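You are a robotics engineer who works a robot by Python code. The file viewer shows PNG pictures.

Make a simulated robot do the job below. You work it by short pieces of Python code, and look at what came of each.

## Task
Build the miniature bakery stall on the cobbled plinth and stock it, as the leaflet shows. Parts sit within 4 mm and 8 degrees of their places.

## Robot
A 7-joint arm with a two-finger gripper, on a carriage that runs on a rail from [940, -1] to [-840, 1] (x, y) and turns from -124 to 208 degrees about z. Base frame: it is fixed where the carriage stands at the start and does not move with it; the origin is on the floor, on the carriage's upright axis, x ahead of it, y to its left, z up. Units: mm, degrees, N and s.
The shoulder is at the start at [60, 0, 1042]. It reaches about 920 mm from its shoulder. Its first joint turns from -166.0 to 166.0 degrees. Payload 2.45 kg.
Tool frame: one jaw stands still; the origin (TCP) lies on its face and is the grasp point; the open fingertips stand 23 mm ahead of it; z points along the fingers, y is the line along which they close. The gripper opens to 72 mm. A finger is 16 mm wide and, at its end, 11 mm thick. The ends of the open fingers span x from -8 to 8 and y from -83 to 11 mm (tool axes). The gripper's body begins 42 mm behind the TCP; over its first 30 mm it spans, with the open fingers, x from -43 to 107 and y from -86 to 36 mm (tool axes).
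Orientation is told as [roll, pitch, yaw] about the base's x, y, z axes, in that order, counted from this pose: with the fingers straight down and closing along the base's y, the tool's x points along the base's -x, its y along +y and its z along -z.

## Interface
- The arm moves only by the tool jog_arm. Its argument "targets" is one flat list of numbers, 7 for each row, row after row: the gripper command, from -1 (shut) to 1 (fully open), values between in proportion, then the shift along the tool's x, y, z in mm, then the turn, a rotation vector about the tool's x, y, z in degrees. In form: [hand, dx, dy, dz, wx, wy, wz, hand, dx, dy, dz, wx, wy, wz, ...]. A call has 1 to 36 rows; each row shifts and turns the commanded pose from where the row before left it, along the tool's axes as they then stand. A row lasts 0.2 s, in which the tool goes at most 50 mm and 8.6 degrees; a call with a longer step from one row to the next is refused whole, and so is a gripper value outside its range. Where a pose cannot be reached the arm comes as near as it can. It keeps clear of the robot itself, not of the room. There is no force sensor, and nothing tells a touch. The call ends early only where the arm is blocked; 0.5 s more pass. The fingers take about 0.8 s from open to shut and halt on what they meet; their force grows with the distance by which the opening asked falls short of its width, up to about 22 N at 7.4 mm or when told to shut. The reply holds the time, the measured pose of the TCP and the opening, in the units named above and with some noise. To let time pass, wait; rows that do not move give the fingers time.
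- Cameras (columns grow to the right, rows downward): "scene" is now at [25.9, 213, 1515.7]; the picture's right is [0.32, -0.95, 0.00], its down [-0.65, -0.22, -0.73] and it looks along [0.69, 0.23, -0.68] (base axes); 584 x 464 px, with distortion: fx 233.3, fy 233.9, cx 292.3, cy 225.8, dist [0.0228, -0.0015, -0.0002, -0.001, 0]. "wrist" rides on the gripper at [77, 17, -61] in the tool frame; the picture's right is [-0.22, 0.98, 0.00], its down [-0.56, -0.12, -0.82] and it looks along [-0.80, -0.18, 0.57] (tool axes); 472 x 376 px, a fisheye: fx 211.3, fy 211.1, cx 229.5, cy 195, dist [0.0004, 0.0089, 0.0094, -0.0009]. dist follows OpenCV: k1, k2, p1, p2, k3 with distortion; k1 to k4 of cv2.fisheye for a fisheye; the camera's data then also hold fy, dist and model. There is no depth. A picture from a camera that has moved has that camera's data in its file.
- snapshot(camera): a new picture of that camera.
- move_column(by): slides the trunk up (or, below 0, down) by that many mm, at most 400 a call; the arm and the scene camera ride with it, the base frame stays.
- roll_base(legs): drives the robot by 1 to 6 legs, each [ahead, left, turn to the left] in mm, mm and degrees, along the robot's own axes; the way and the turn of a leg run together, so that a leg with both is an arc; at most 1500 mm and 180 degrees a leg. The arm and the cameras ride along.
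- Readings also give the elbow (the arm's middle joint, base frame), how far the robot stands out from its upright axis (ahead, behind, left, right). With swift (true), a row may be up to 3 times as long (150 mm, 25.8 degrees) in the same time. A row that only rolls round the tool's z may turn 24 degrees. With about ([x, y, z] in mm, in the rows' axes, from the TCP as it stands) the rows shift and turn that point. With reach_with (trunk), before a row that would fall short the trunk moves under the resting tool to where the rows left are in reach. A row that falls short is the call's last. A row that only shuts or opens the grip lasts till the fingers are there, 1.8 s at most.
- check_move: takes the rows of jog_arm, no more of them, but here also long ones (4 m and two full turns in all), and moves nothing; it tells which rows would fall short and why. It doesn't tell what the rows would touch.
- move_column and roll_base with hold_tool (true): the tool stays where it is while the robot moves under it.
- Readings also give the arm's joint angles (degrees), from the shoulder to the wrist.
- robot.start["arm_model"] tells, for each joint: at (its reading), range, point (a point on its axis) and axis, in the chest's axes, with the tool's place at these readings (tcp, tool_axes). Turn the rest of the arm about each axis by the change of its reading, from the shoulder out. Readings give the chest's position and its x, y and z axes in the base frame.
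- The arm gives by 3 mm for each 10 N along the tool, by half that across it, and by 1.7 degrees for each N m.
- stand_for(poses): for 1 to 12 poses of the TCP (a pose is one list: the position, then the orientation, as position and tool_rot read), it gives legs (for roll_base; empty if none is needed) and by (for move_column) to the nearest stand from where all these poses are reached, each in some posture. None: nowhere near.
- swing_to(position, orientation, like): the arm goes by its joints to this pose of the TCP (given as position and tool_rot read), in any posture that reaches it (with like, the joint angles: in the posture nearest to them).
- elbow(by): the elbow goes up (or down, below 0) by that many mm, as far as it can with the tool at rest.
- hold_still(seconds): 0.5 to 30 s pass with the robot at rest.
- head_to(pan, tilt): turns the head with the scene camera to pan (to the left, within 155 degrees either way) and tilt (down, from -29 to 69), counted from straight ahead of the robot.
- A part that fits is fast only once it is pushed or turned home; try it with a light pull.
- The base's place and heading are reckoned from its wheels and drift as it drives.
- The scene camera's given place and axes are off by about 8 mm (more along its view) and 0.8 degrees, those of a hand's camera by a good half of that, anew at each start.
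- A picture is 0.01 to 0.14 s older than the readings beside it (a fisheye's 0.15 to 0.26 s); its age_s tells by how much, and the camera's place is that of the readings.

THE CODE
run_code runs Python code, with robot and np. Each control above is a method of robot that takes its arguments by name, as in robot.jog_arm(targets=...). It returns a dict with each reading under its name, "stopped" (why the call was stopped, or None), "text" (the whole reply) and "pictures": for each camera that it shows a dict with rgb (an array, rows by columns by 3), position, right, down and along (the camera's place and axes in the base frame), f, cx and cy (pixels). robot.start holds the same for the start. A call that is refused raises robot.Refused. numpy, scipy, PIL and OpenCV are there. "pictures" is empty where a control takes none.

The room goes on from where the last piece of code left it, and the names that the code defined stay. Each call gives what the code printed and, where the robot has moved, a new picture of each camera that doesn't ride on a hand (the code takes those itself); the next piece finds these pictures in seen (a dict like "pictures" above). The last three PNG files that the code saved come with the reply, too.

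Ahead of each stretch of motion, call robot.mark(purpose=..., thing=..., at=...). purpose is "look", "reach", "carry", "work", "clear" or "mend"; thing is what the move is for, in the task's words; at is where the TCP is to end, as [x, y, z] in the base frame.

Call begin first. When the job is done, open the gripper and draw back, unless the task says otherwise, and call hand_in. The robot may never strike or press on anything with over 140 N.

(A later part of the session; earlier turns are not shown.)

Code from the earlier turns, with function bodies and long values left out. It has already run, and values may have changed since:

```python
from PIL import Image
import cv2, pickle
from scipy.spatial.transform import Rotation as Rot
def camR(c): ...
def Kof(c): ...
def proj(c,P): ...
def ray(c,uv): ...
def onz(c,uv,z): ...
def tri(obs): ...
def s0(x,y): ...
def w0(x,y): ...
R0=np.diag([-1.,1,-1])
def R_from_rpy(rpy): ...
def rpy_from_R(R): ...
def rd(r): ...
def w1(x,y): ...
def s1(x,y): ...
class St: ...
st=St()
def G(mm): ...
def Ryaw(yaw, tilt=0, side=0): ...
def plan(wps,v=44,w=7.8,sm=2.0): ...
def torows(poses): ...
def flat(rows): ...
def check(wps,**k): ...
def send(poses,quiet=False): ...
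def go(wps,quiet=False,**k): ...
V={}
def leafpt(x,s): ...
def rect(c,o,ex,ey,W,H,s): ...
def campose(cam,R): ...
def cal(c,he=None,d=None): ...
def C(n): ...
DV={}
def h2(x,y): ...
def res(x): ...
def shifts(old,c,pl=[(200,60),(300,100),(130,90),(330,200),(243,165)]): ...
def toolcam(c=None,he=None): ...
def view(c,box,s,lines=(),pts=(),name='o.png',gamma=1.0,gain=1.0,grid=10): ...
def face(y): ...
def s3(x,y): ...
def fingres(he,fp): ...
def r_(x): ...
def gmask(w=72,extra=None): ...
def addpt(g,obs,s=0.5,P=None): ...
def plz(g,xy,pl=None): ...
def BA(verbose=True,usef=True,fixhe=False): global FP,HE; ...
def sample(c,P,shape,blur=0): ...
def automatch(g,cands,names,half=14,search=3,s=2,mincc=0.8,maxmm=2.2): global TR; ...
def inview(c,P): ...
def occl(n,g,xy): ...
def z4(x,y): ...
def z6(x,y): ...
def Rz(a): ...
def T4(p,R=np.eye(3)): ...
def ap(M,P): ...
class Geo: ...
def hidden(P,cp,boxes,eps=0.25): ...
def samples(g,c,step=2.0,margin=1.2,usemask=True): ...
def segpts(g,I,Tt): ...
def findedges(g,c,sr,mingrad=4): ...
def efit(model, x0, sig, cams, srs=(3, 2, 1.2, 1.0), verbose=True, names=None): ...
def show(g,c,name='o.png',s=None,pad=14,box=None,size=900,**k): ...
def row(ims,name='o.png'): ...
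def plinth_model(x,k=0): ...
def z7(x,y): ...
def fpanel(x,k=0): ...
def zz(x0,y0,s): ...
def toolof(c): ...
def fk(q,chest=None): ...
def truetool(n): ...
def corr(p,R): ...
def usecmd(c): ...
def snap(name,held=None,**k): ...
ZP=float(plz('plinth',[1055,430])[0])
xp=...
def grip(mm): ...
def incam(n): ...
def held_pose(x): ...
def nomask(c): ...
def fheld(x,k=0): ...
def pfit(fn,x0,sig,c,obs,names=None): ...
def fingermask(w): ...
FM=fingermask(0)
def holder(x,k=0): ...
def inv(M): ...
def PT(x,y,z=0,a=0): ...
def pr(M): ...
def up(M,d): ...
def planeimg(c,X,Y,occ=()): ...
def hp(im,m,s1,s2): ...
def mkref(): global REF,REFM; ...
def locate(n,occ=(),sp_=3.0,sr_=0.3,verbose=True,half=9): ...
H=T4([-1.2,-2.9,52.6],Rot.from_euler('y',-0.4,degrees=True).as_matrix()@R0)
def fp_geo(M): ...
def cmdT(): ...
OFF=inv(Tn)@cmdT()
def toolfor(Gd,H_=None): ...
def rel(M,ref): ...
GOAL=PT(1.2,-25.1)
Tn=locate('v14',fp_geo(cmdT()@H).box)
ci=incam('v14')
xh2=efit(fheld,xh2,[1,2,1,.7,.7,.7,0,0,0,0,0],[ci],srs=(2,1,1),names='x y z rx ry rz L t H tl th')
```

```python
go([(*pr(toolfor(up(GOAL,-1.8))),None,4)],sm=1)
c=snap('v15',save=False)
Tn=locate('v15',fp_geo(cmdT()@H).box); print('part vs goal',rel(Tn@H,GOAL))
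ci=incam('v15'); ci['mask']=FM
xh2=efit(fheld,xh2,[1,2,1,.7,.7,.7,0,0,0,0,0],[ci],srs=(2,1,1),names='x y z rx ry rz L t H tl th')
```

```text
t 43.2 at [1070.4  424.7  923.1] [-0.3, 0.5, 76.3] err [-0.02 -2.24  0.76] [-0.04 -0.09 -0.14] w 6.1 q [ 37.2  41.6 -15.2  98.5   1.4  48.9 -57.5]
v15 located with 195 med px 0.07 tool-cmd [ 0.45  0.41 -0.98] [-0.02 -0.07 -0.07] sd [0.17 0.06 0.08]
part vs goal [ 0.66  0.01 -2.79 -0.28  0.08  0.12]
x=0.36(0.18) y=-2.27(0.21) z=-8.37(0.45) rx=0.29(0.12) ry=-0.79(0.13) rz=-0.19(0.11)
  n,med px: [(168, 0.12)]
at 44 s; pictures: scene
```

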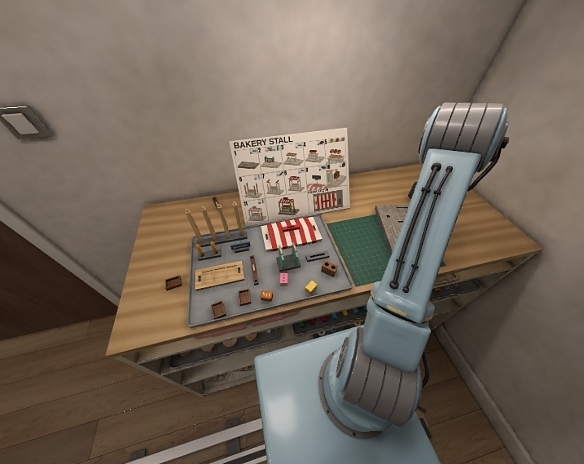

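```python
def flow(a,b,pl,h=14):
    g1=V[a]['rgb'].mean(2).astype(np.float32); g2=V[b]['rgb'].mean(2).astype(np.float32); out=[]
    for (x,y) in pl:
        M=np.array([[1,0,6],[0,1,6]],np.float32)
        try:
            cc,M=cv2.findTransformECC(g1[y-h:y+h,x-h:x+h],g2[y-h-6:y+h+6,x-h-6:x+h+6],M,cv2.MOTION_TRANSLATION,(3,100,1e-6),None,1); out.append(M[:,2]-6)
        except Exception as e: out.append([np.nan,np.nan])
    return np.array(out)
def predflow(a,b,pl,z): return proj(C(b),onz(C(a),pl,z))-np.array(pl)
mp=[(405,90),(400,130),(410,60),(385,160)]; pp=[(300,60),(330,110),(300,150),(130,30)]
for a,b in (('v13','v14'),('v14','v15')):
    print(a,b,'mat',np.c_[flow(a,b,mp),predflow(a,b,mp,850)].round(2).tolist()); print('plinth',np.c_[flow(a,b,pp),predflow(a,b,pp,ZP)].round(2).tolist()); print('panel',flow(a,b,[(178,100),(200,55),(200,100)]).tolist())
Image.fromarray(seen['scene']['rgb']).crop((350,170,470,290)).resize((960,960),Image.LANCZOS).save('a.png')
```

```text
v13 v14 mat [[0.37, 0.21, 0.44, 0.18], [0.35, 0.28, 0.35, 0.2], [0.39, 0.25, 0.52, 0.14], [0.3, 0.13, 0.26, 0.17]]
plinth [[0.12, 0.13, 0.11, 0.11], [0.19, 0.22, 0.16, 0.19], [0.08, 0.12, 0.08, 0.14], [-0.22, 0.1, -0.2, 0.09]]
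panel [[-0.08560705184936523, 0.09710121154785156], [-0.0700235366821289, 0.03791522979736328], [0.050994873046875, 0.1723337173461914]]
v14 v15 mat [[-0.72, -0.96, -0.75, -1.0], [-0.45, -0.87, -0.5, -0.9], [nan, nan, -0.96, -1.0], [-0.28, -0.73, -0.33, -0.76]]
plinth [[-0.85, -1.3, -0.83, -1.26], [-0.64, -1.36, -0.68, -1.33], [-0.44, -1.25, -0.43, -1.22], [0.56, -0.89, 0.46, -1.0]]
panel [[-0.07948493957519531, -0.05447530746459961], [-0.047171592712402344, -0.3805885314941406], [-0.17911863327026367, 0.14190292358398438]]
at 44 s; pictures: a.png
```

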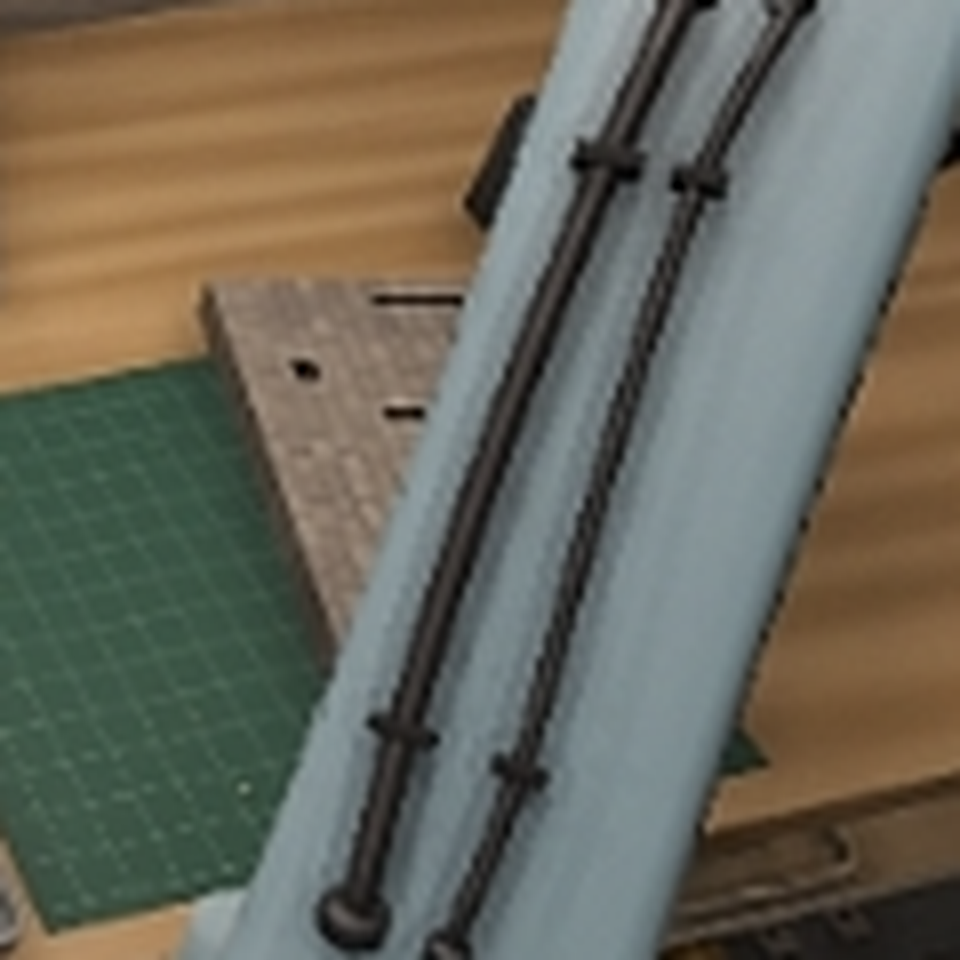

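```python
go([(*pr(toolfor(up(GOAL,0.2))),None,4)],sm=1)
c=snap('v16',save=False)
Tn=locate('v16',fp_geo(cmdT()@H).box); print('part vs goal',rel(Tn@H,GOAL))
ci=incam('v16'); ci['mask']=FM
xh2=efit(fheld,xh2,[1,2,1,.7,.7,.7,0,0,0,0,0],[ci],srs=(2,1,1),names='x y z rx ry rz L t H tl th')
print('mat',np.c_[flow('v15','v16',mp),predflow('v15','v16',mp,850)].round(2).tolist())
```

```text
t 44.4 at [1070.4  425.2  923.7] [-0.3, 0.4, 76.3] err [-0.02 -1.74 -0.64] [ 0.05 -0.11 -0.14] w 6.1 q [ 37.3  41.4 -15.2  98.6   1.4  49.  -57.6]
v16 located with 196 med px 0.06 tool-cmd [ 0.35  0.17 -1.18] [ 0.   -0.08 -0.08] sd [0.17 0.06 0.08]
part vs goal [ 0.42  0.05 -0.99 -0.28  0.06  0.11]
x=0.43(0.18) y=-2.26(0.21) z=-8.37(0.46) rx=0.14(0.13) ry=-0.67(0.15) rz=-0.12(0.12)
  n,med px: [(171, 0.13)]
mat [[nan, nan, -1.34, -0.91], [nan, nan, -1.04, -1.07], [-1.47, -0.83, -1.55, -0.71], [-0.8, -1.17, -0.8, -1.13]]
at 45 s; pictures: scene
```

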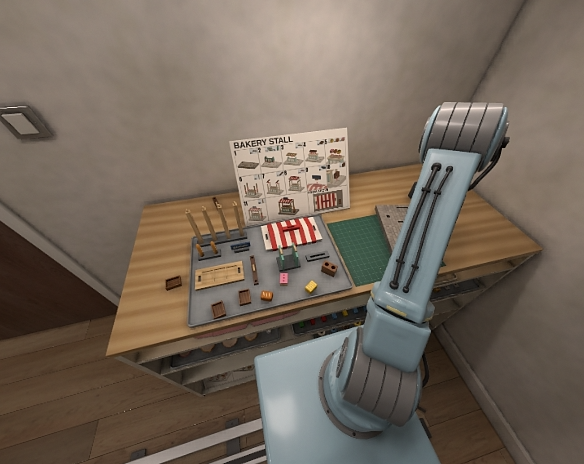

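```python
robot.mark(purpose='mend',thing='front panel, freed by the light pull',at=toolfor(up(GOAL,-3.8))[:3,3].tolist())
GOAL=PT(1.3,-25.1,-3.8)
go([(*pr(toolfor(up(GOAL,16))),None,6)],sm=1)
c=snap('v17',save=False)
Tn=locate('v17',fp_geo(cmdT()@H).box); print('part vs goal',rel(Tn@H,GOAL))
view(C('v17'),(150,10,280,160),7,name='a.png')
go([(*pr(toolfor(up(GOAL,2))),None,6),(*pr(toolfor(up(GOAL,-7.5))),None,4)],sm=1)
c=snap('v18',save=False)
Tn=locate('v18',fp_geo(cmdT()@H).box); print('part vs goal',rel(Tn@H,GOAL))
ci=incam('v18'); ci['mask']=FM
xh2=efit(fheld,xh2,[1,2,1,.7,.7,.7,0,0,0,0,0],[ci],srs=(2,1,1),names='x y z rx ry rz L t H tl th')
view(C('v18'),(150,10,280,160),7,name='b.png')
```

```text
t 46.0 at [1069.6  426.6  937.6] [0.0, 0.4, 76.4] err [-0.84 -0.44  1.26] [ 0.12  0.18 -0.04] w 6.1 q [ 37.2  40.2 -15.3  98.1   0.5  51.1 -58. ]
v17 located with 198 med px 0.06 tool-cmd [-0.26  0.61  0.  ] [0.11 0.19 0.  ] sd [0.21 0.07 0.09]
part vs goal [ 0.75  1.01 15.98  0.    0.02  0.19]
t 47.8 at [1069.7  425.3  920.4] [-0.4, 0.3, 76.4] err [-0.74 -1.74  7.56] [ 0.13 -0.23 -0.04] w 6.1 q [ 37.5  41.8 -14.9  98.5   1.5  48.5 -57.4]
v18 located with 59 med px 0.08 tool-cmd [0.65 0.34 7.14] [-0.24 -0.09 -0.17] sd [0.3  0.34 0.13]
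part vs goal [ 0.44 -0.27 -0.37 -0.35  0.29  0.02]
x=0.33(0.18) y=-2.37(0.22) z=-8.29(0.46) rx=0.15(0.12) ry=-0.89(0.13) rz=-0.14(0.11)
  n,med px: [(171, 0.11)]
at 48 s; pictures: scene, a.png, b.png
```

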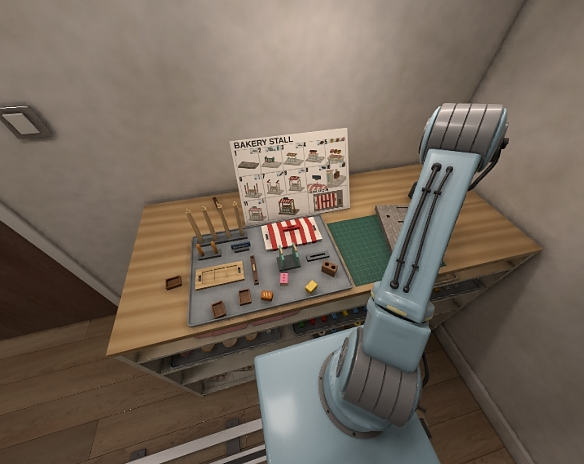

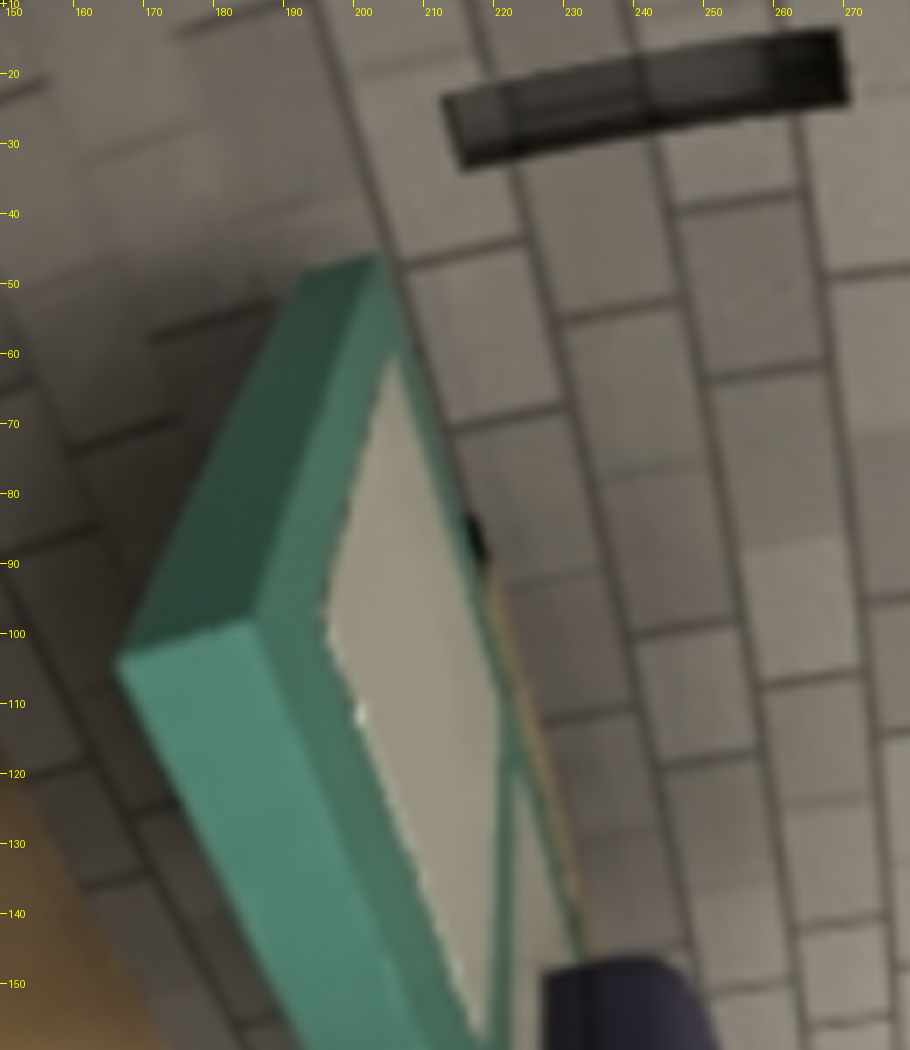

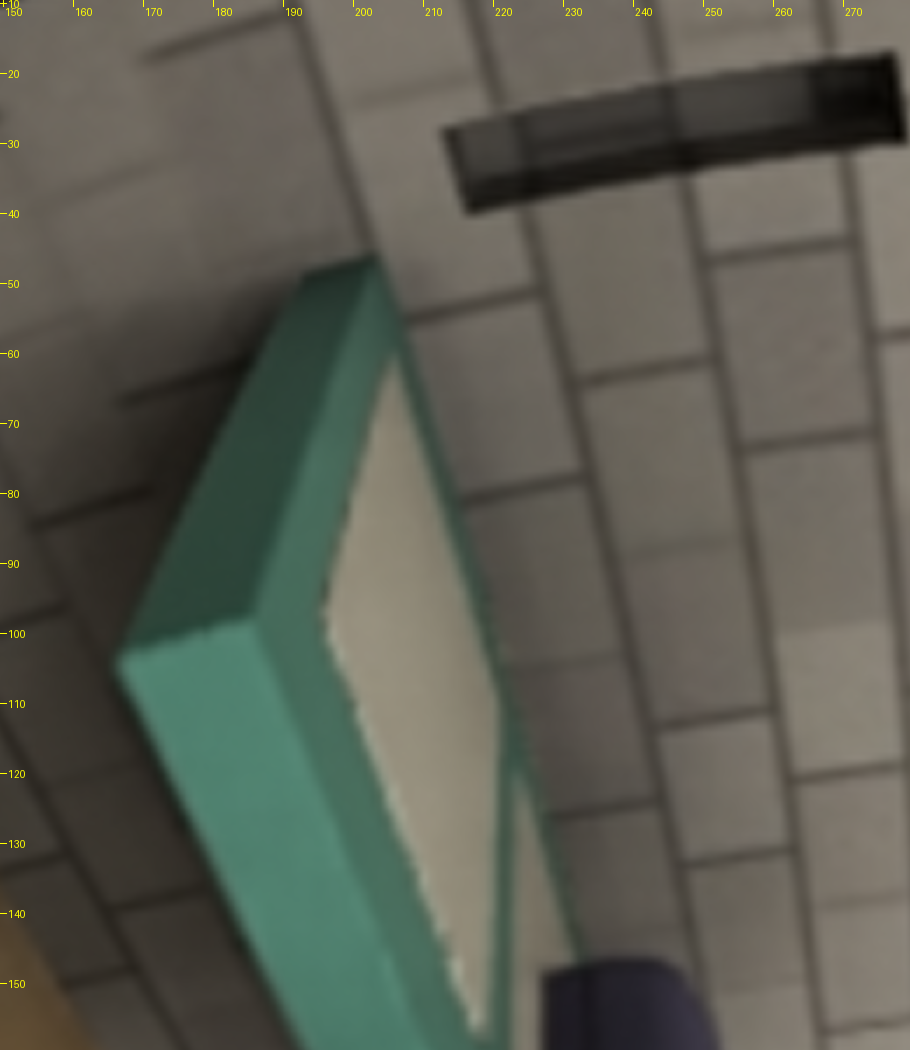

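```python
robot.mark(purpose='work',thing='light pull on the front panel',at=toolfor(up(GOAL,1.2))[:3,3].tolist())
GOAL=PT(1.3,-25.5,-3.8)
go([(*pr(toolfor(up(GOAL,1.2))),None,5)],sm=1)
c=snap('v19',save=False)
Tn=locate('v19',fp_geo(up(cmdT(),3)@H).box); print('part vs goal',rel(Tn@H,GOAL))
Tn=locate('v18',fp_geo(up(cmdT(),0)@H).box); print('pressed: part vs goal',rel(Tn@H,GOAL))
```

```text
t 49.1 at [1069.7  425.3  920.5] [-0.2, 0.3, 76.3] err [-1.13 -1.64 -1.04] [ 0.18 -0.04 -0.14] w 6.1 q [ 37.5  41.6 -14.9  98.6   1.5  48.6 -57.5]
v19 located with 194 med px 0.07 tool-cmd [ 0.11  0.26 -1.11] [ 0.04 -0.06 -0.07] sd [0.16 0.06 0.08]
part vs goal [ 0.48  0.33  0.08 -0.25  0.02  0.12]
v18 located with 194 med px 0.07 tool-cmd [0.51 0.15 7.4 ] [ 0.07 -0.18 -0.08] sd [0.16 0.06 0.08]
pressed: part vs goal [ 0.51  0.21 -0.11 -0.36 -0.03  0.11]
at 50 s; pictures: scene
```

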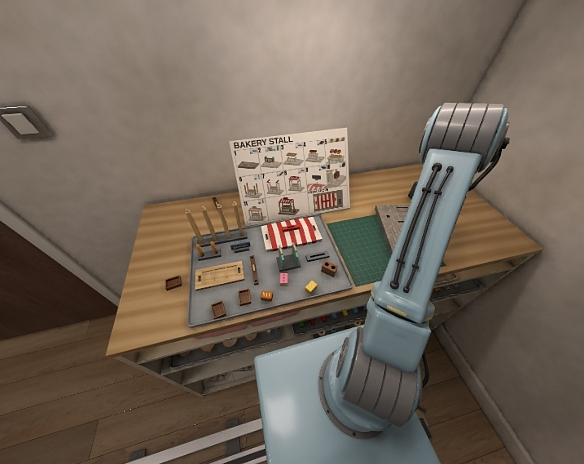

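```python
def spanel(x,k=0):
    M=T4(x[:3],Rz(x[3])); W,t,Hh,tl,th=x[4:9]   # origin: middle of the body's top; x along the panel
    return Geo().addbox(M,[-W/2,-t/2,-Hh],[W/2,t/2,0],skip='b').addbox(M,[-tl/2,-t/2,0],[tl/2,t/2,th],edges=False).addpoly(M,[[-tl/2,-t/2,0],[-tl/2,t/2,0]],close=False).addpoly(M,[[tl/2,-t/2,0],[tl/2,t/2,0]],close=False)
xs1=efit(spanel,[636,424.7,921,90,57,6,56,24,5],[2,2,3,1,2,0.1,0,1,0],[C('v7'),C('v8'),C('v0')],srs=(2,1.2,1),names='x y z a W t H tl th')
print(onz(C('v0'),[(158,17.5),(132,28)],xs1[2]))
row([show(spanel(xs1),C(n),None,size=600) for n in ('v7','v8','v0')])
def release(open_mm,away=2.0,lift=45,nxt=(),v=44,**k):
    p,R=st.p.copy(),st.R.copy(); grip(open_mm)
    return go([(p+R[:,1]*away+[0,0,1.0],None,None,4),(p+R[:,1]*away+[0,0,lift],None,None,30)]+list(nxt),v=v,sm=1.5,**k)
```

```text
x=635.43(0.04) y=424.11(0.18) z=921.41(0.40) a=90.51(0.09) W=56.76(0.35) t=5.97(0.05) tl=23.95(0.54)
  n,med px: [(80, 0.11), (94, 0.08), (25, 0.06)]
[[591.75 450.32 921.41]
 [635.87 450.55 921.41]]
at 50 s; pictures: o.png
```

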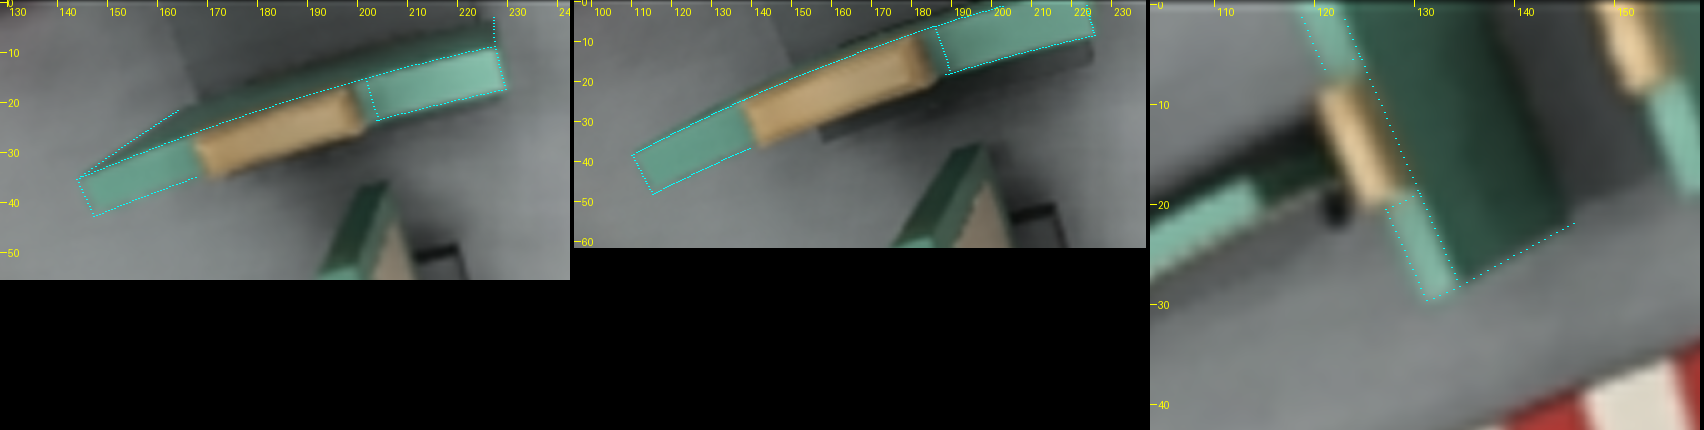

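```python
robot.mark(purpose='clear',thing='counter front panel',at=(st.p+[0,0,50]).tolist())
p,R=st.p.copy(),st.R.copy(); grip(24)
robot.mark(purpose='reach',thing='first counter side panel',at=[632,424,913])
go([(p+R[:,1]*2+[0,0,-0.5],None,None,4),(p+R[:,1]*2+[0,0,52],None,None,30),([1020,426,990],Ryaw(80)),([660,424,990],Ryaw(90)),([628,424,965],Ryaw(90))],sm=1.5)
c=snap('v20')
def sp2(x,k=0):
    g=spanel(x[:9]); h=spanel(np.r_[x[9:13],x[4:9]]); g.seg+=h.seg; g.box+=h.box; return g
xs=efit(sp2,np.r_[xs1,591.4,424.1,921.4,90],[2,2,3,1,2,0.1,0,1,0,2,2,3,1],[C('v20'),C('v7'),C('v8'),C('v0')],srs=(2.5,1.2,1),names='x y z a W t H tl th x2 y2 z2 a2')
show(sp2(xs),C('v20'))
```

```text
t 50.4 at [1069.6  424.6  921.4] [-0.3, 0.5, 76.4] err [-1.23 -2.34 -0.14] [-0.04 -0.09 -0.04] w 23.9 q [ 37.4  41.5 -14.9  98.7   1.4  48.7 -57.4]
t 53.8 at [626.8 422.  966.1] [-0.1, -0.1, 89.7] err [-1.2 -2.   1.1] [ 0.1 -0.1 -0.3] w 23.9 q [-14.4  20.1  -8.1 130.5  -3.4  34.3  -5.3]
x=635.42(0.04) y=424.26(0.12) z=921.45(0.35) a=90.47(0.08) W=56.42(0.21) t=5.96(0.04) tl=23.76(0.56) x2=591.06(0.06) y2=424.81(0.22) z2=922.95(0.30) a2=90.31(0.11)
  n,med px: [(176, 0.32), (81, 0.12), (96, 0.09), (42, 0.08)]
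at 54 s; pictures: scene, v20.png, o.png
```

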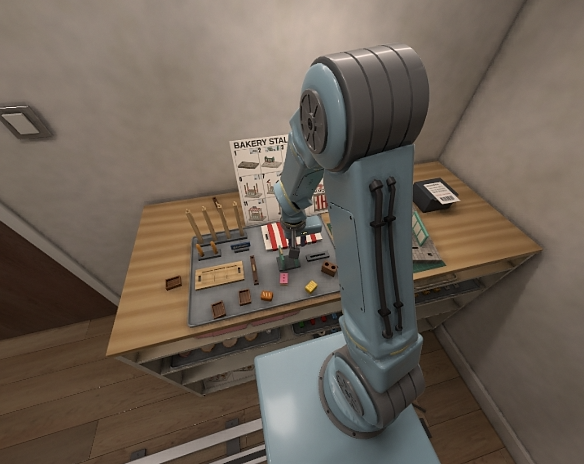

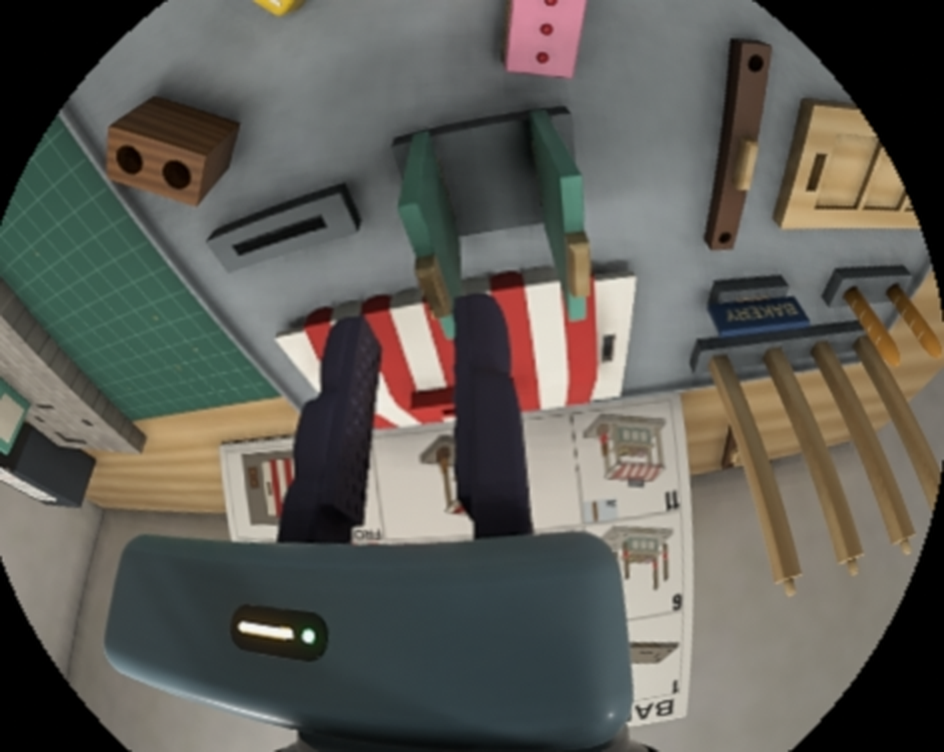

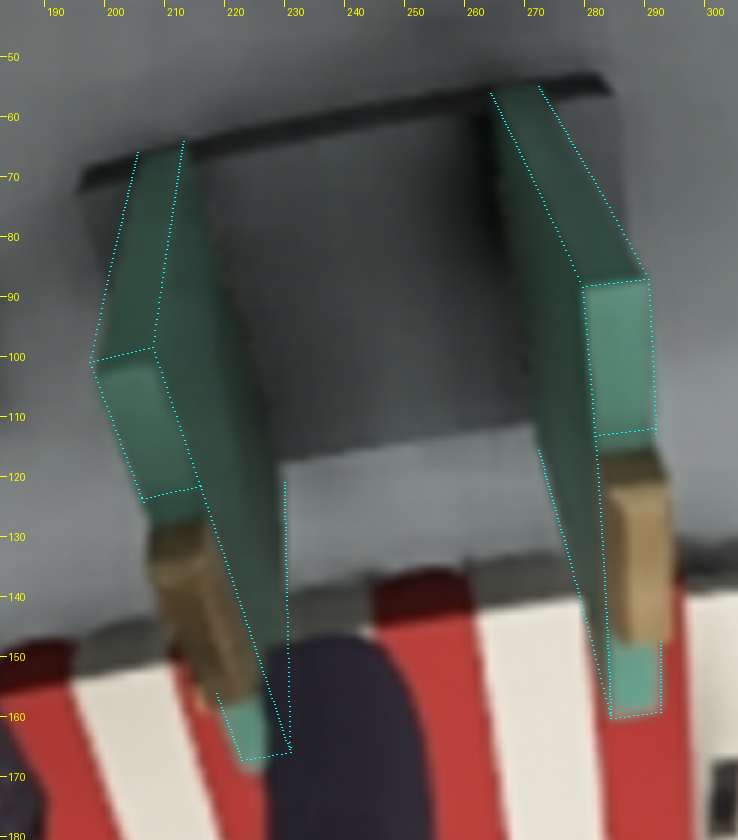

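```python
x0=np.r_[634.6,424.8,921.5,90,56,6,56,20,7,591.1,424.8,921.5,90]
xs=efit(sp2,x0,[2,2,1,1,0.3,0.05,0,1,0,2,2,1,1],[C('v20')],srs=(2,1.2,1),names='x y z a W t H tl th x2 y2 z2 a2')
show(sp2(xs),C('v20'),name='a.png')
```

```text
x=635.59(0.18) y=425.23(0.49) z=922.11(0.77) a=90.06(0.19) W=56.10(0.28) t=6.03(0.04) tl=19.40(0.43) x2=590.95(0.12) y2=425.07(0.44) z2=922.21(0.69) a2=90.23(0.12)
  n,med px: [(197, 0.16)]
at 54 s; pictures: a.png
```

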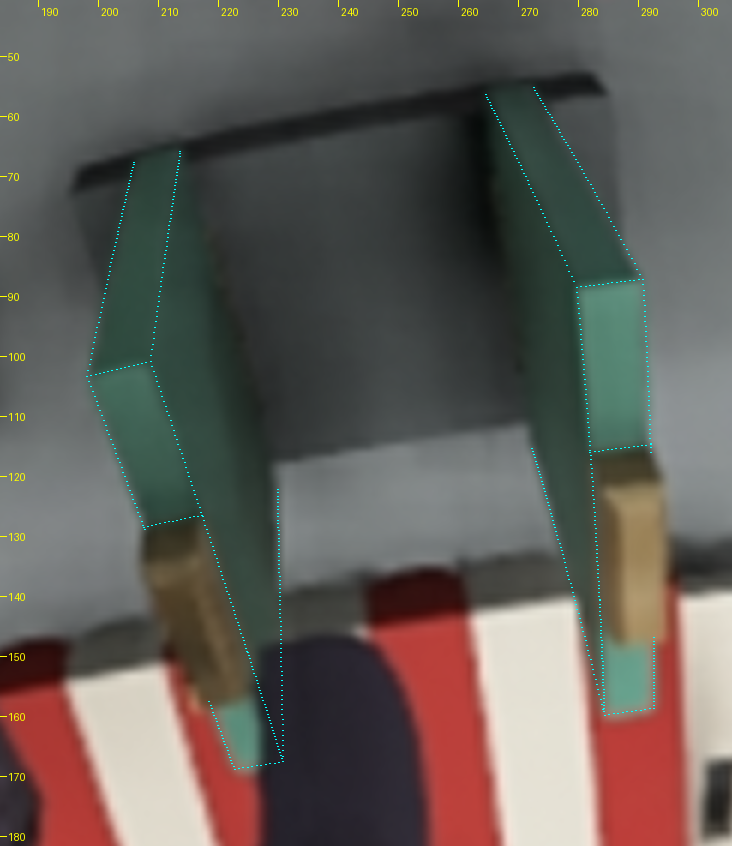

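```python
go([([631.2,425,945],Ryaw(90)),([632.9,425,914],None,None,25)],sm=1.5)
grip(0)
H=T4([0,-2.4,48.5],R0)
def sp_geo(M):
    return Geo().addbox(M,[-28,-3,0],[28,3,56.5]).addbox(M,[-15,-3,-12],[15,3,0]).addbox(M,[-10,-3,56.5],[10,3,63],edges=False)
BUILT=Geo().addbox(PT(0,-25),[-56,-3,0],[56,3,56.5])
GOAL=PT(60,0,0,-90); OFF=np.eye(4)
robot.mark(purpose='carry',thing='first counter side panel',at=toolfor(GOAL)[:3,3].tolist())
go([([632.9,425,934],None,None,14),([640,425,975],None,None,30),pr(toolfor(PT(64,70,45,-90))),(*pr(toolfor(PT(63,6,28,-90))),None,30),(*pr(toolfor(PT(60.6,0,20,-90))),None,8)],sm=1.5)
c=snap('v21')
Tn=locate('v21',sp_geo(cmdT()@H).box+BUILT.box); print('part vs goal',rel(Tn@H,GOAL))
def held_fit(n,geo,H0,sig=(1.5,1,1,.5,.5,.5),srs=(2.5,1.2,1),mask=None):
    ci=incam(n); ci['mask']=FM if mask is None else mask
    f=lambda x:T4(H0[:3,3]+x[:3],Rot.from_rotvec(x[3:6],degrees=True).as_matrix()@H0[:3,:3])
    x=efit(lambda x,k:geo(f(x)),np.zeros(6),sig,[ci],srs=srs,names='dx dy dz rx ry rz'); return f(x)
def sp_geo2(M): return Geo().addbox(M,[-28,-3,0],[28,3,56.5]).addbox(M,[-10,-3,56.5],[10,3,63],edges=False)
H2=held_fit('v21',sp_geo2,H); print('part vs goal',rel(Tn@H2,GOAL))
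g=sp_geo(Tn@H2); g.seg+=plinth_model(xp).seg+BUILT.seg
show(g,C('v21'),box=(130,60,280,230),s=7)
```

```text
t 55.4 at [632.7 423.4 915.2] [-0.1, -0.1, 89.7] err [-0.2 -1.6  1.2] [ 0.1 -0.1 -0.3] w 23.9 q [-11.7  27.   -6.  132.4   1.4  24.   -5.4]
t 56.2 at [632.8 423.5 915.4] [-0.1, -0.1, 89.7] err [-0.1 -1.5  1.4] [ 0.1 -0.1 -0.3] w 6.1 q [-11.8  27.   -6.  132.4   1.4  24.   -5.4]
t 60.9 at [1063.8  492.1  941.6] [0.0, 0.1, -13.6] err [-0.47 -0.6   1.54] [0.02 0.1  0.15] w 6.1 q [ 22.3  48.2 -33.5  87.7  13.9  62.8  22. ]
v21 located with 282 med px 0.05 tool-cmd [-0.61  0.67  0.9 ] [0.07 0.09 0.17] sd [0.12 0.08 0.08]
part vs goal [-0.83  1.14 20.9   0.05  0.1   0.17]
dx=-0.93(0.54) dy=-0.78(0.24) dz=0.28(0.45) rx=0.06(0.17) ry=0.12(0.41) rz=-0.08(0.32)
  n,med px: [(118, 0.13)]
part vs goal [ 0.11  0.36 20.62 -0.02  0.23  0.25]
at 61 s; pictures: scene, v21.png, o.png
```

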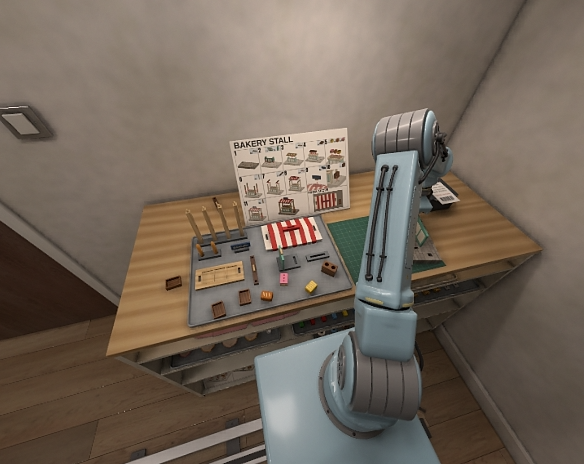

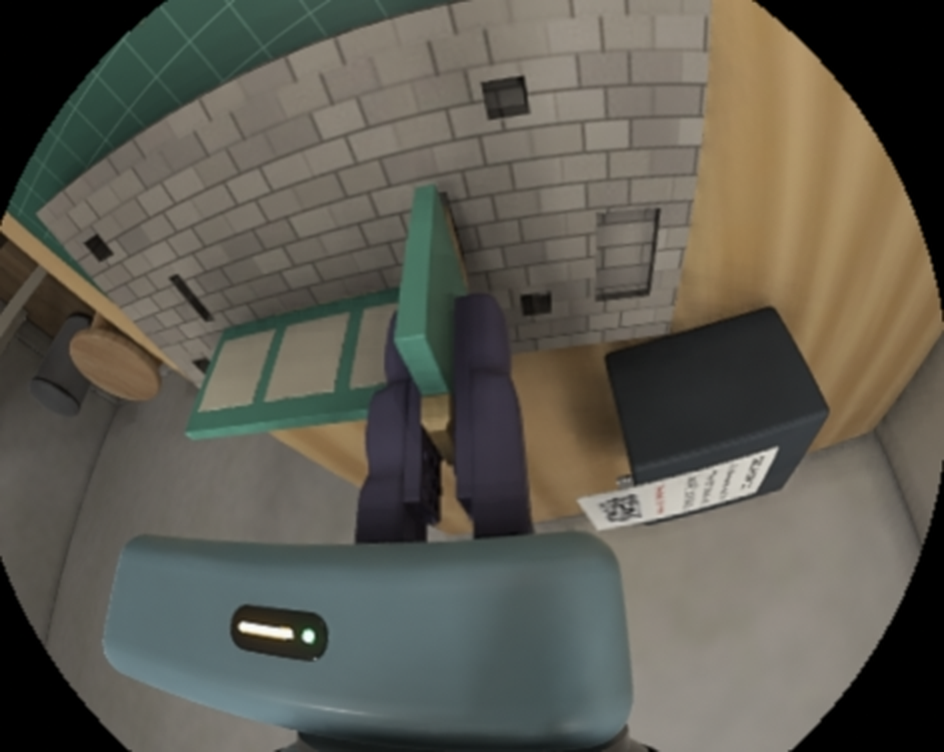

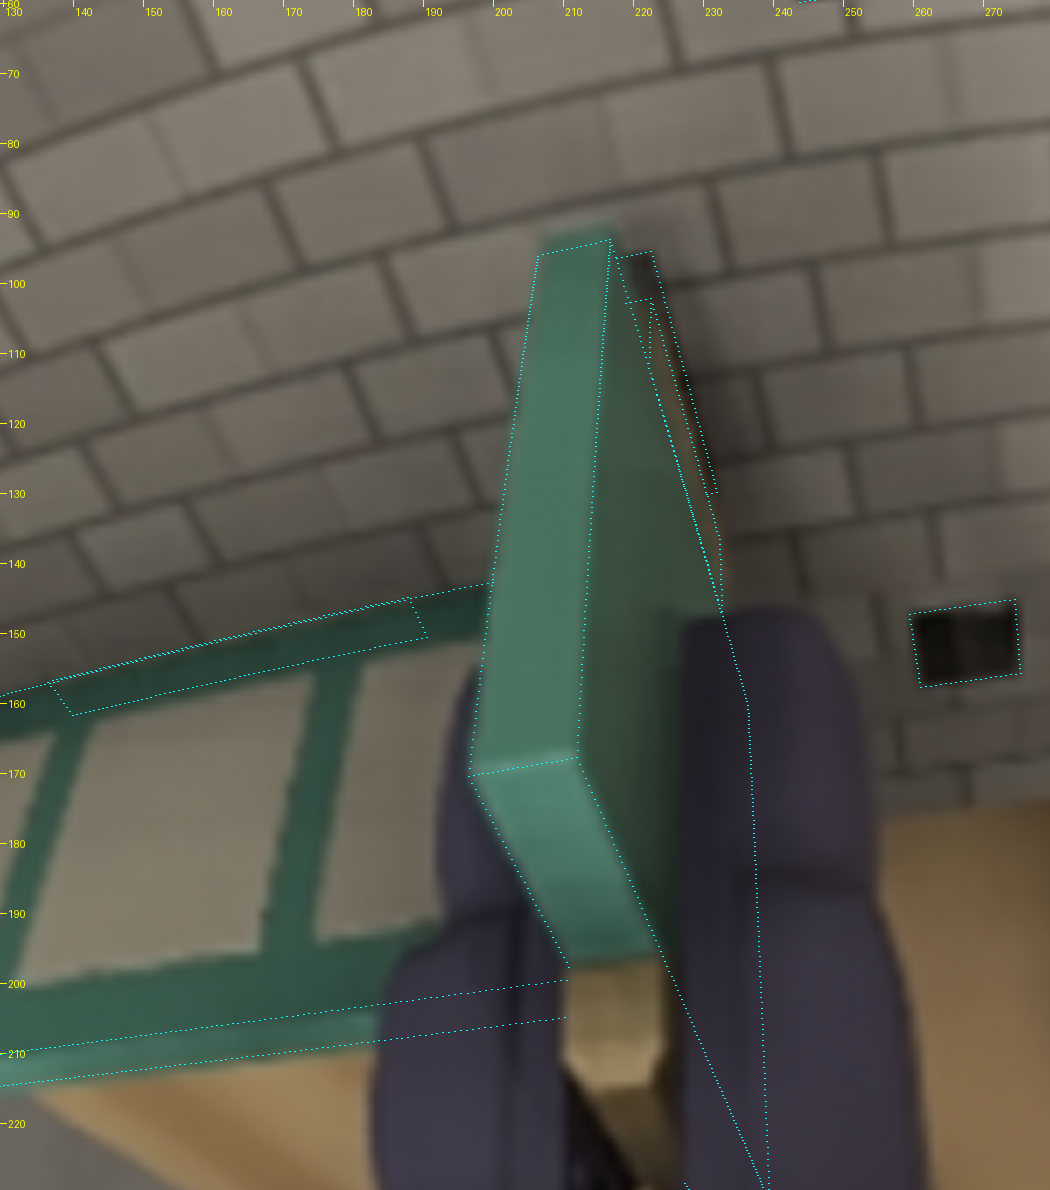

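```python
def fp_built(x,k=0):
    M=PT(x[0],x[1],x[2])@T4([0,0,0],Rot.from_rotvec(x[3:6],degrees=True).as_matrix()); g=Geo().addbox(M,[-x[6]/2,-3,0],[x[6]/2,3,x[7]])
    g.box+=sp_geo(Tn@H2).box; return g
c=dict(C('v21')); c['mask']=gmask(6)
xb=efit(fp_built,[0,-25,0,0,0,0,112,59],[.3,.3,1,3,.5,.5,2,4],[c],srs=(3,1.5,1),names='X Y Z rx ry rz L H')
ci=incam('v21'); ci['mask']=FM
def sp3(x,k=0):
    M=held_pose(x); g=Geo().addbox(M,[-x[6]/2,-3,-x[7]],[x[6]/2,3,0]).addbox(M,[-10,-3,0],[10,3,7],edges=False).addpoly(M,[[-10,-3,0],[-10,3,0]],close=False); return g
x3=efit(sp3,[0,-2.8,-8,0,0,0,56,59],[1.5,1,1.5,.4,.4,.4,.2,4],[ci],srs=(3,1.5,1),names='x y z rx ry rz W H')
row([show(fp_built(xb),c,None,size=800),show(sp3(x3),ci,None,size=800)])
```

```text
X=0.02(0.29) Y=-24.99(0.27) Z=-0.30(0.37) rx=-0.97(0.49) ry=0.14(0.27) rz=-0.00(0.33) L=111.57(1.10) H=58.12(0.41)
  n,med px: [(165, 0.12)]
x=-1.07(0.44) y=-3.13(0.18) z=-7.73(0.38) rx=0.08(0.14) ry=0.01(0.34) rz=-0.09(0.24) W=56.00(0.19) H=59.95(0.89)
  n,med px: [(135, 0.12)]
at 61 s; pictures: o.png
```

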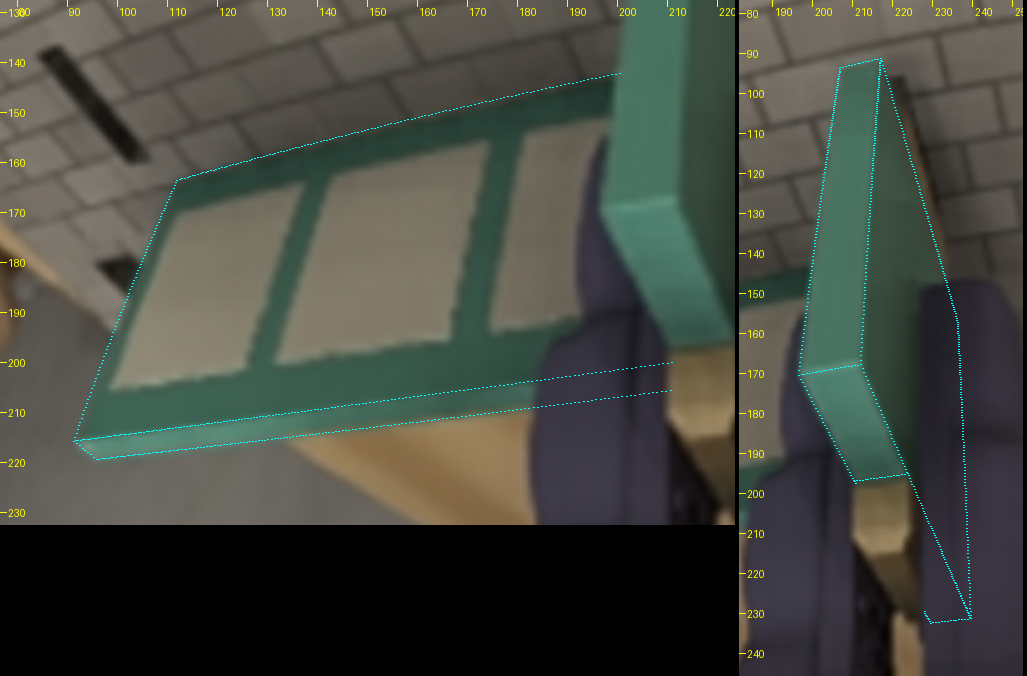

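```python
H=held_pose(x3)@T4([0,0,-x3[7]]); H[:3,:3]=R0
def sp_geo(M): return Geo().addbox(M,[-28,-3,0],[28,3,60]).addbox(M,[-15,-3,-12],[15,3,0]).addbox(M,[-10,-3,60],[10,3,67],edges=False)
def sp_geo2(M): return Geo().addbox(M,[-28,-3,0],[28,3,60]).addbox(M,[-10,-3,60],[10,3,67],edges=False)
OFF=inv(Tn)@cmdT(); print(rel(Tn@H,GOAL))
go([(*pr(toolfor(up(GOAL,15))),None,8),(*pr(toolfor(up(GOAL,2))),None,6),(*pr(toolfor(up(GOAL,-6))),None,4)],sm=1)
def status(n,geo,dz=0,fit=None):
    global Tn
    snap(n,save=False); DV[n]=np.r_[0,0,0,0,0,dz*1.]
    Tn=locate(n,geo(up(cmdT(),dz)@H).box+BUILT.box,sp_=5); print('part vs goal',rel(Tn@H,GOAL))
    if fit is not None:
        H2=held_fit(n,fit,H); print('refit part vs goal',rel(Tn@H2,GOAL))
status('v22',sp_geo,6,sp_geo2)
show(sp_geo2(GOAL),C('v22'),box=(130,60,280,230),s=6)
```

```text
[ 0.23  0.34 17.18  0.05  0.1   0.17]
t 62.8 at [1066.2  490.4  927.3] [0.3, 0.0, -14.1] err [ 2.31 -2.08 10.43] [ 0.36  0.01 -0.18] w 6.1 q [ 22.8  49.4 -33.   88.1  15.6  60.7  22.2]
v22 located with 269 med px 0.05 tool-cmd [ 1.91 -0.41  9.93] [ 0.33  0.01 -0.14] sd [0.09 0.07 0.07]
part vs goal [ 2.69 -0.2   3.02  0.27 -0.02 -0.31]
dx=0.13(0.38) dy=-0.94(0.29) dz=0.12(0.65) rx=1.06(0.16) ry=0.40(0.35) rz=-0.16(0.47)
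  n,med px: [(88, 0.15)]
refit part vs goal [ 2.56 -1.15  2.9  -0.78  0.39 -0.16]
at 63 s; pictures: scene, o.png
```

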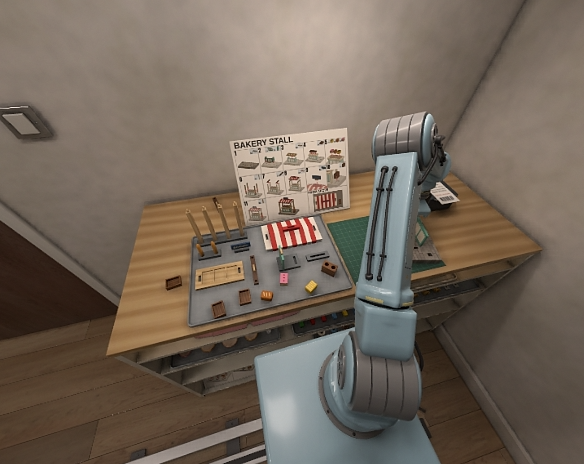

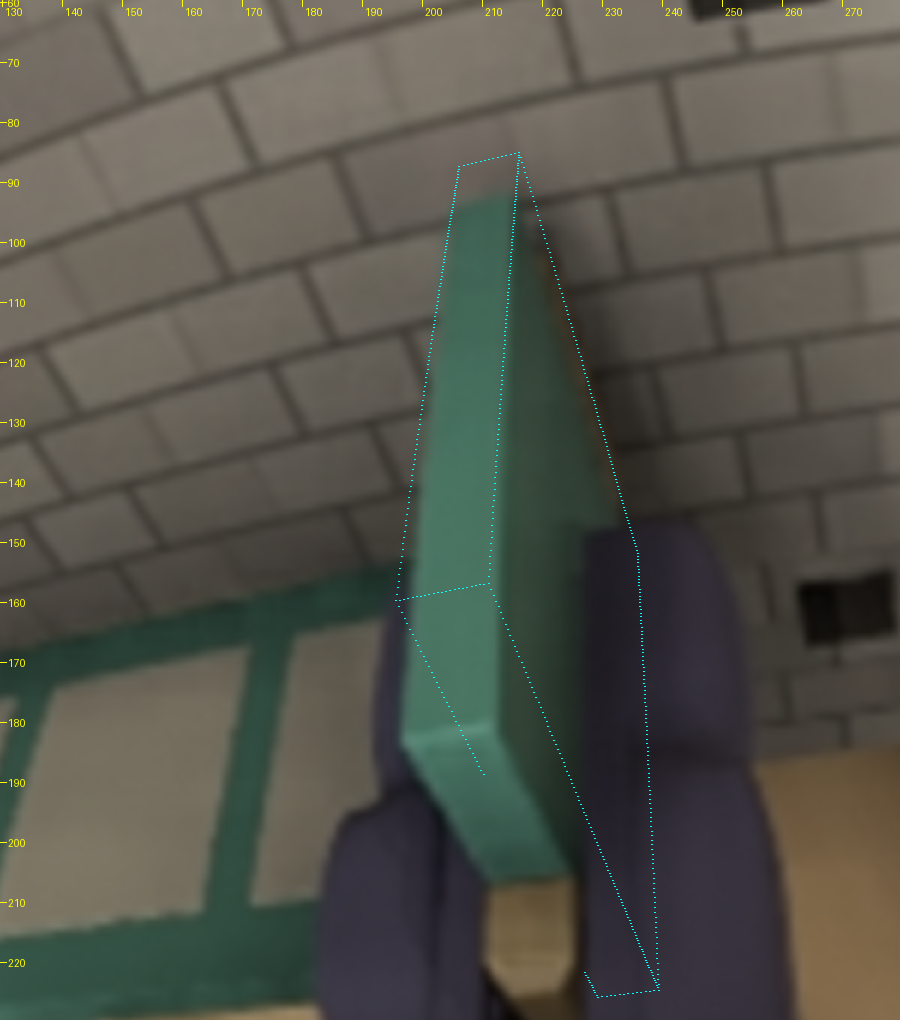

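```python
z6b=zz(130,60,6); ci=incam('v22'); ci['mask']=FM
def spc(x): return ap(held_pose(x),[[-28,-3,0],[-28,3,0],[-28,-3,-x[7]],[-28,3,-x[7]],[-10,-3,0],[-10,3,0]])
x4=pfit(spc,[-1,-3.1,-10,0,4,0,56,60],[6,.5,6,.7,10,.5,0,0],ci,[z6b(402,738),z6b(495,719),z6b(451,207),z6b(514,192),z6b(487,888),z6b(572,877)])
x4=efit(sp3,x4,[3,.5,3,.7,3,.5,0,0],[ci],srs=(1.5,1),names='x y z rx ry rz W H')
H4=held_pose(x4)@T4([0,0,-60]); print('part vs goal',rel(Tn@H4,GOAL))
g=sp_geo(Tn@H4); g.seg+=plinth_model(xp).seg
row([view(C('v21'),(195,80,250,160),11,name=None,gamma=0.6),view(C('v22'),(195,80,250,160),11,name=None,gamma=0.6),show(g,C('v22'),None,box=(195,80,250,160),s=11,gamma=0.6)])
```

```text
[  0.1   -2.41 -13.49   0.65   1.99   0.12  56.    60.  ] res [-0.62 -0.06  0.47  0.38 -0.04  0.05  0.16  0.1  -0.   -0.2  -0.11 -0.26]
x=-1.24(0.47) y=-2.82(0.26) z=-12.61(0.59) rx=0.91(0.27) ry=1.29(0.76) rz=-0.15(0.35)
  n,med px: [(121, 0.15)]
part vs goal [ 1.52 -0.79  7.86 -0.63  1.27 -0.16]
at 63 s; pictures: o.png
```

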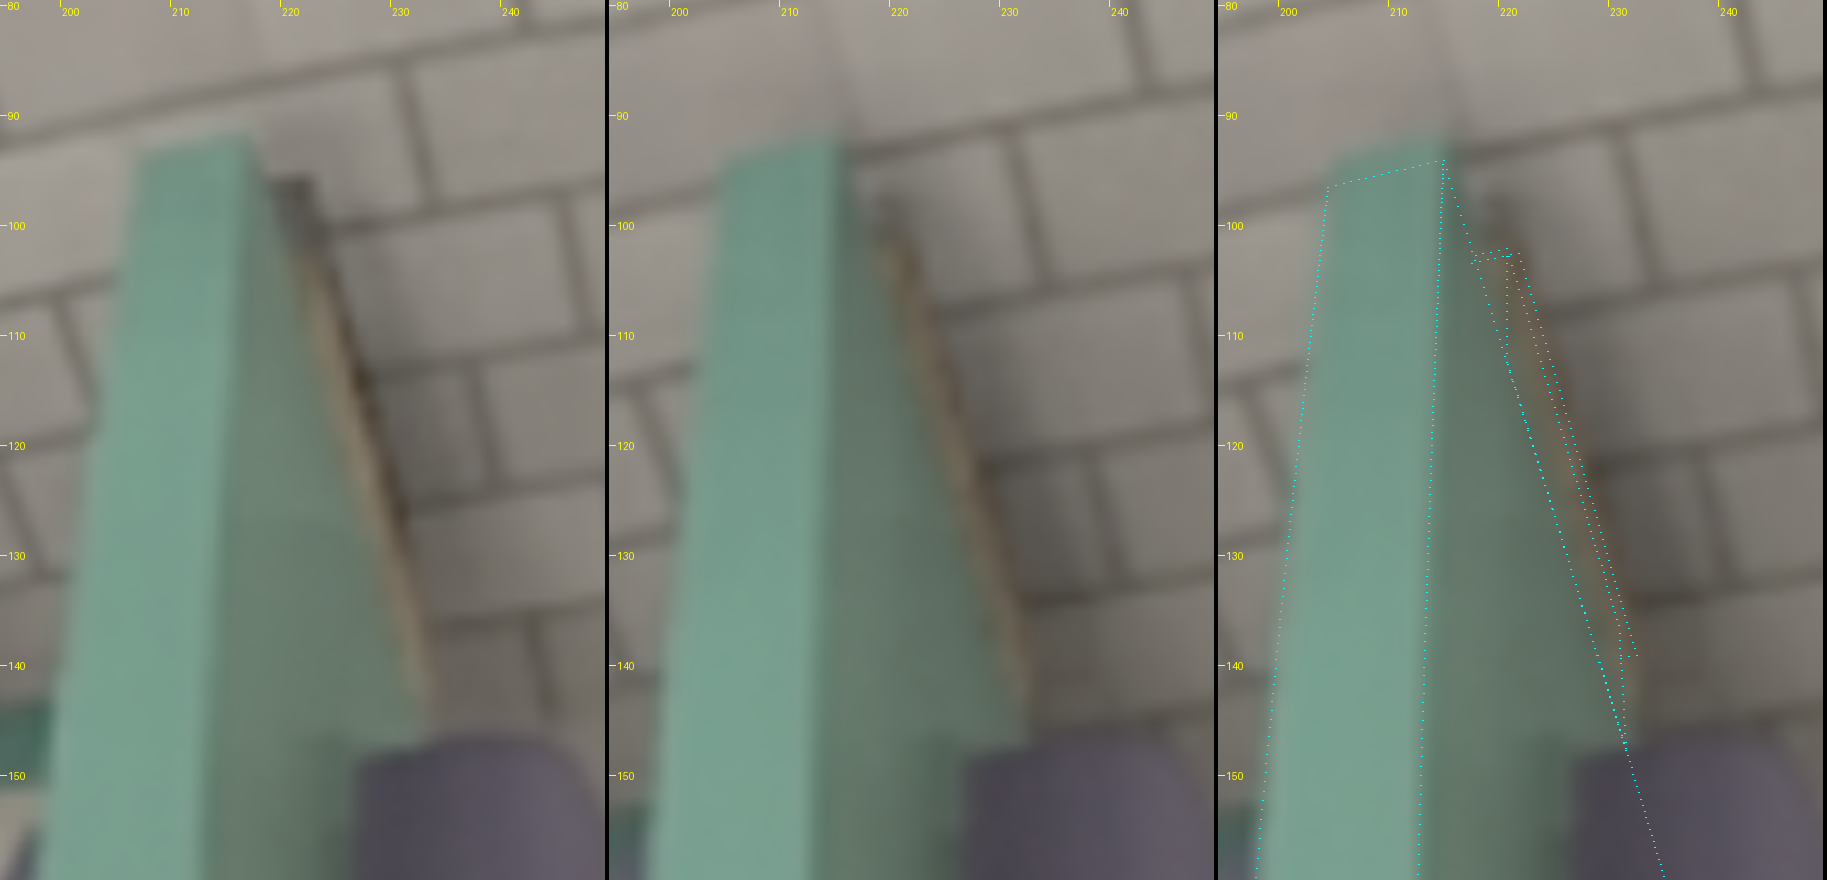

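```python
robot.mark(purpose='mend',thing='first counter side panel, caught on the slot rim',at=toolfor(up(GOAL,0))[:3,3].tolist())
go([(st.p+[0,0,14]+GOAL[:3,0]*1.5,None,None,6)],sm=1)
snap('v23',save=False); Tn=locate('v23',sp_geo(cmdT()@H4).box+BUILT.box)
view(C('v23'),(180,80,250,235),8,name='a.png',gamma=0.6,grid=5)
```

```text
t 64.4 at [1065.   491.8  930.7] [0.0, 0.0, -14.1] err [-0.35 -0.33 -0.17] [ 0.07  0.09 -0.18] w 6.1 q [ 22.6  49.  -33.2  88.   14.8  61.6  22.4]
v23 located with 278 med px 0.05 tool-cmd [-1.02  0.68  0.43] [ 0.12  0.19 -0.14] sd [0.1  0.07 0.07]
at 65 s; pictures: scene, a.png
```

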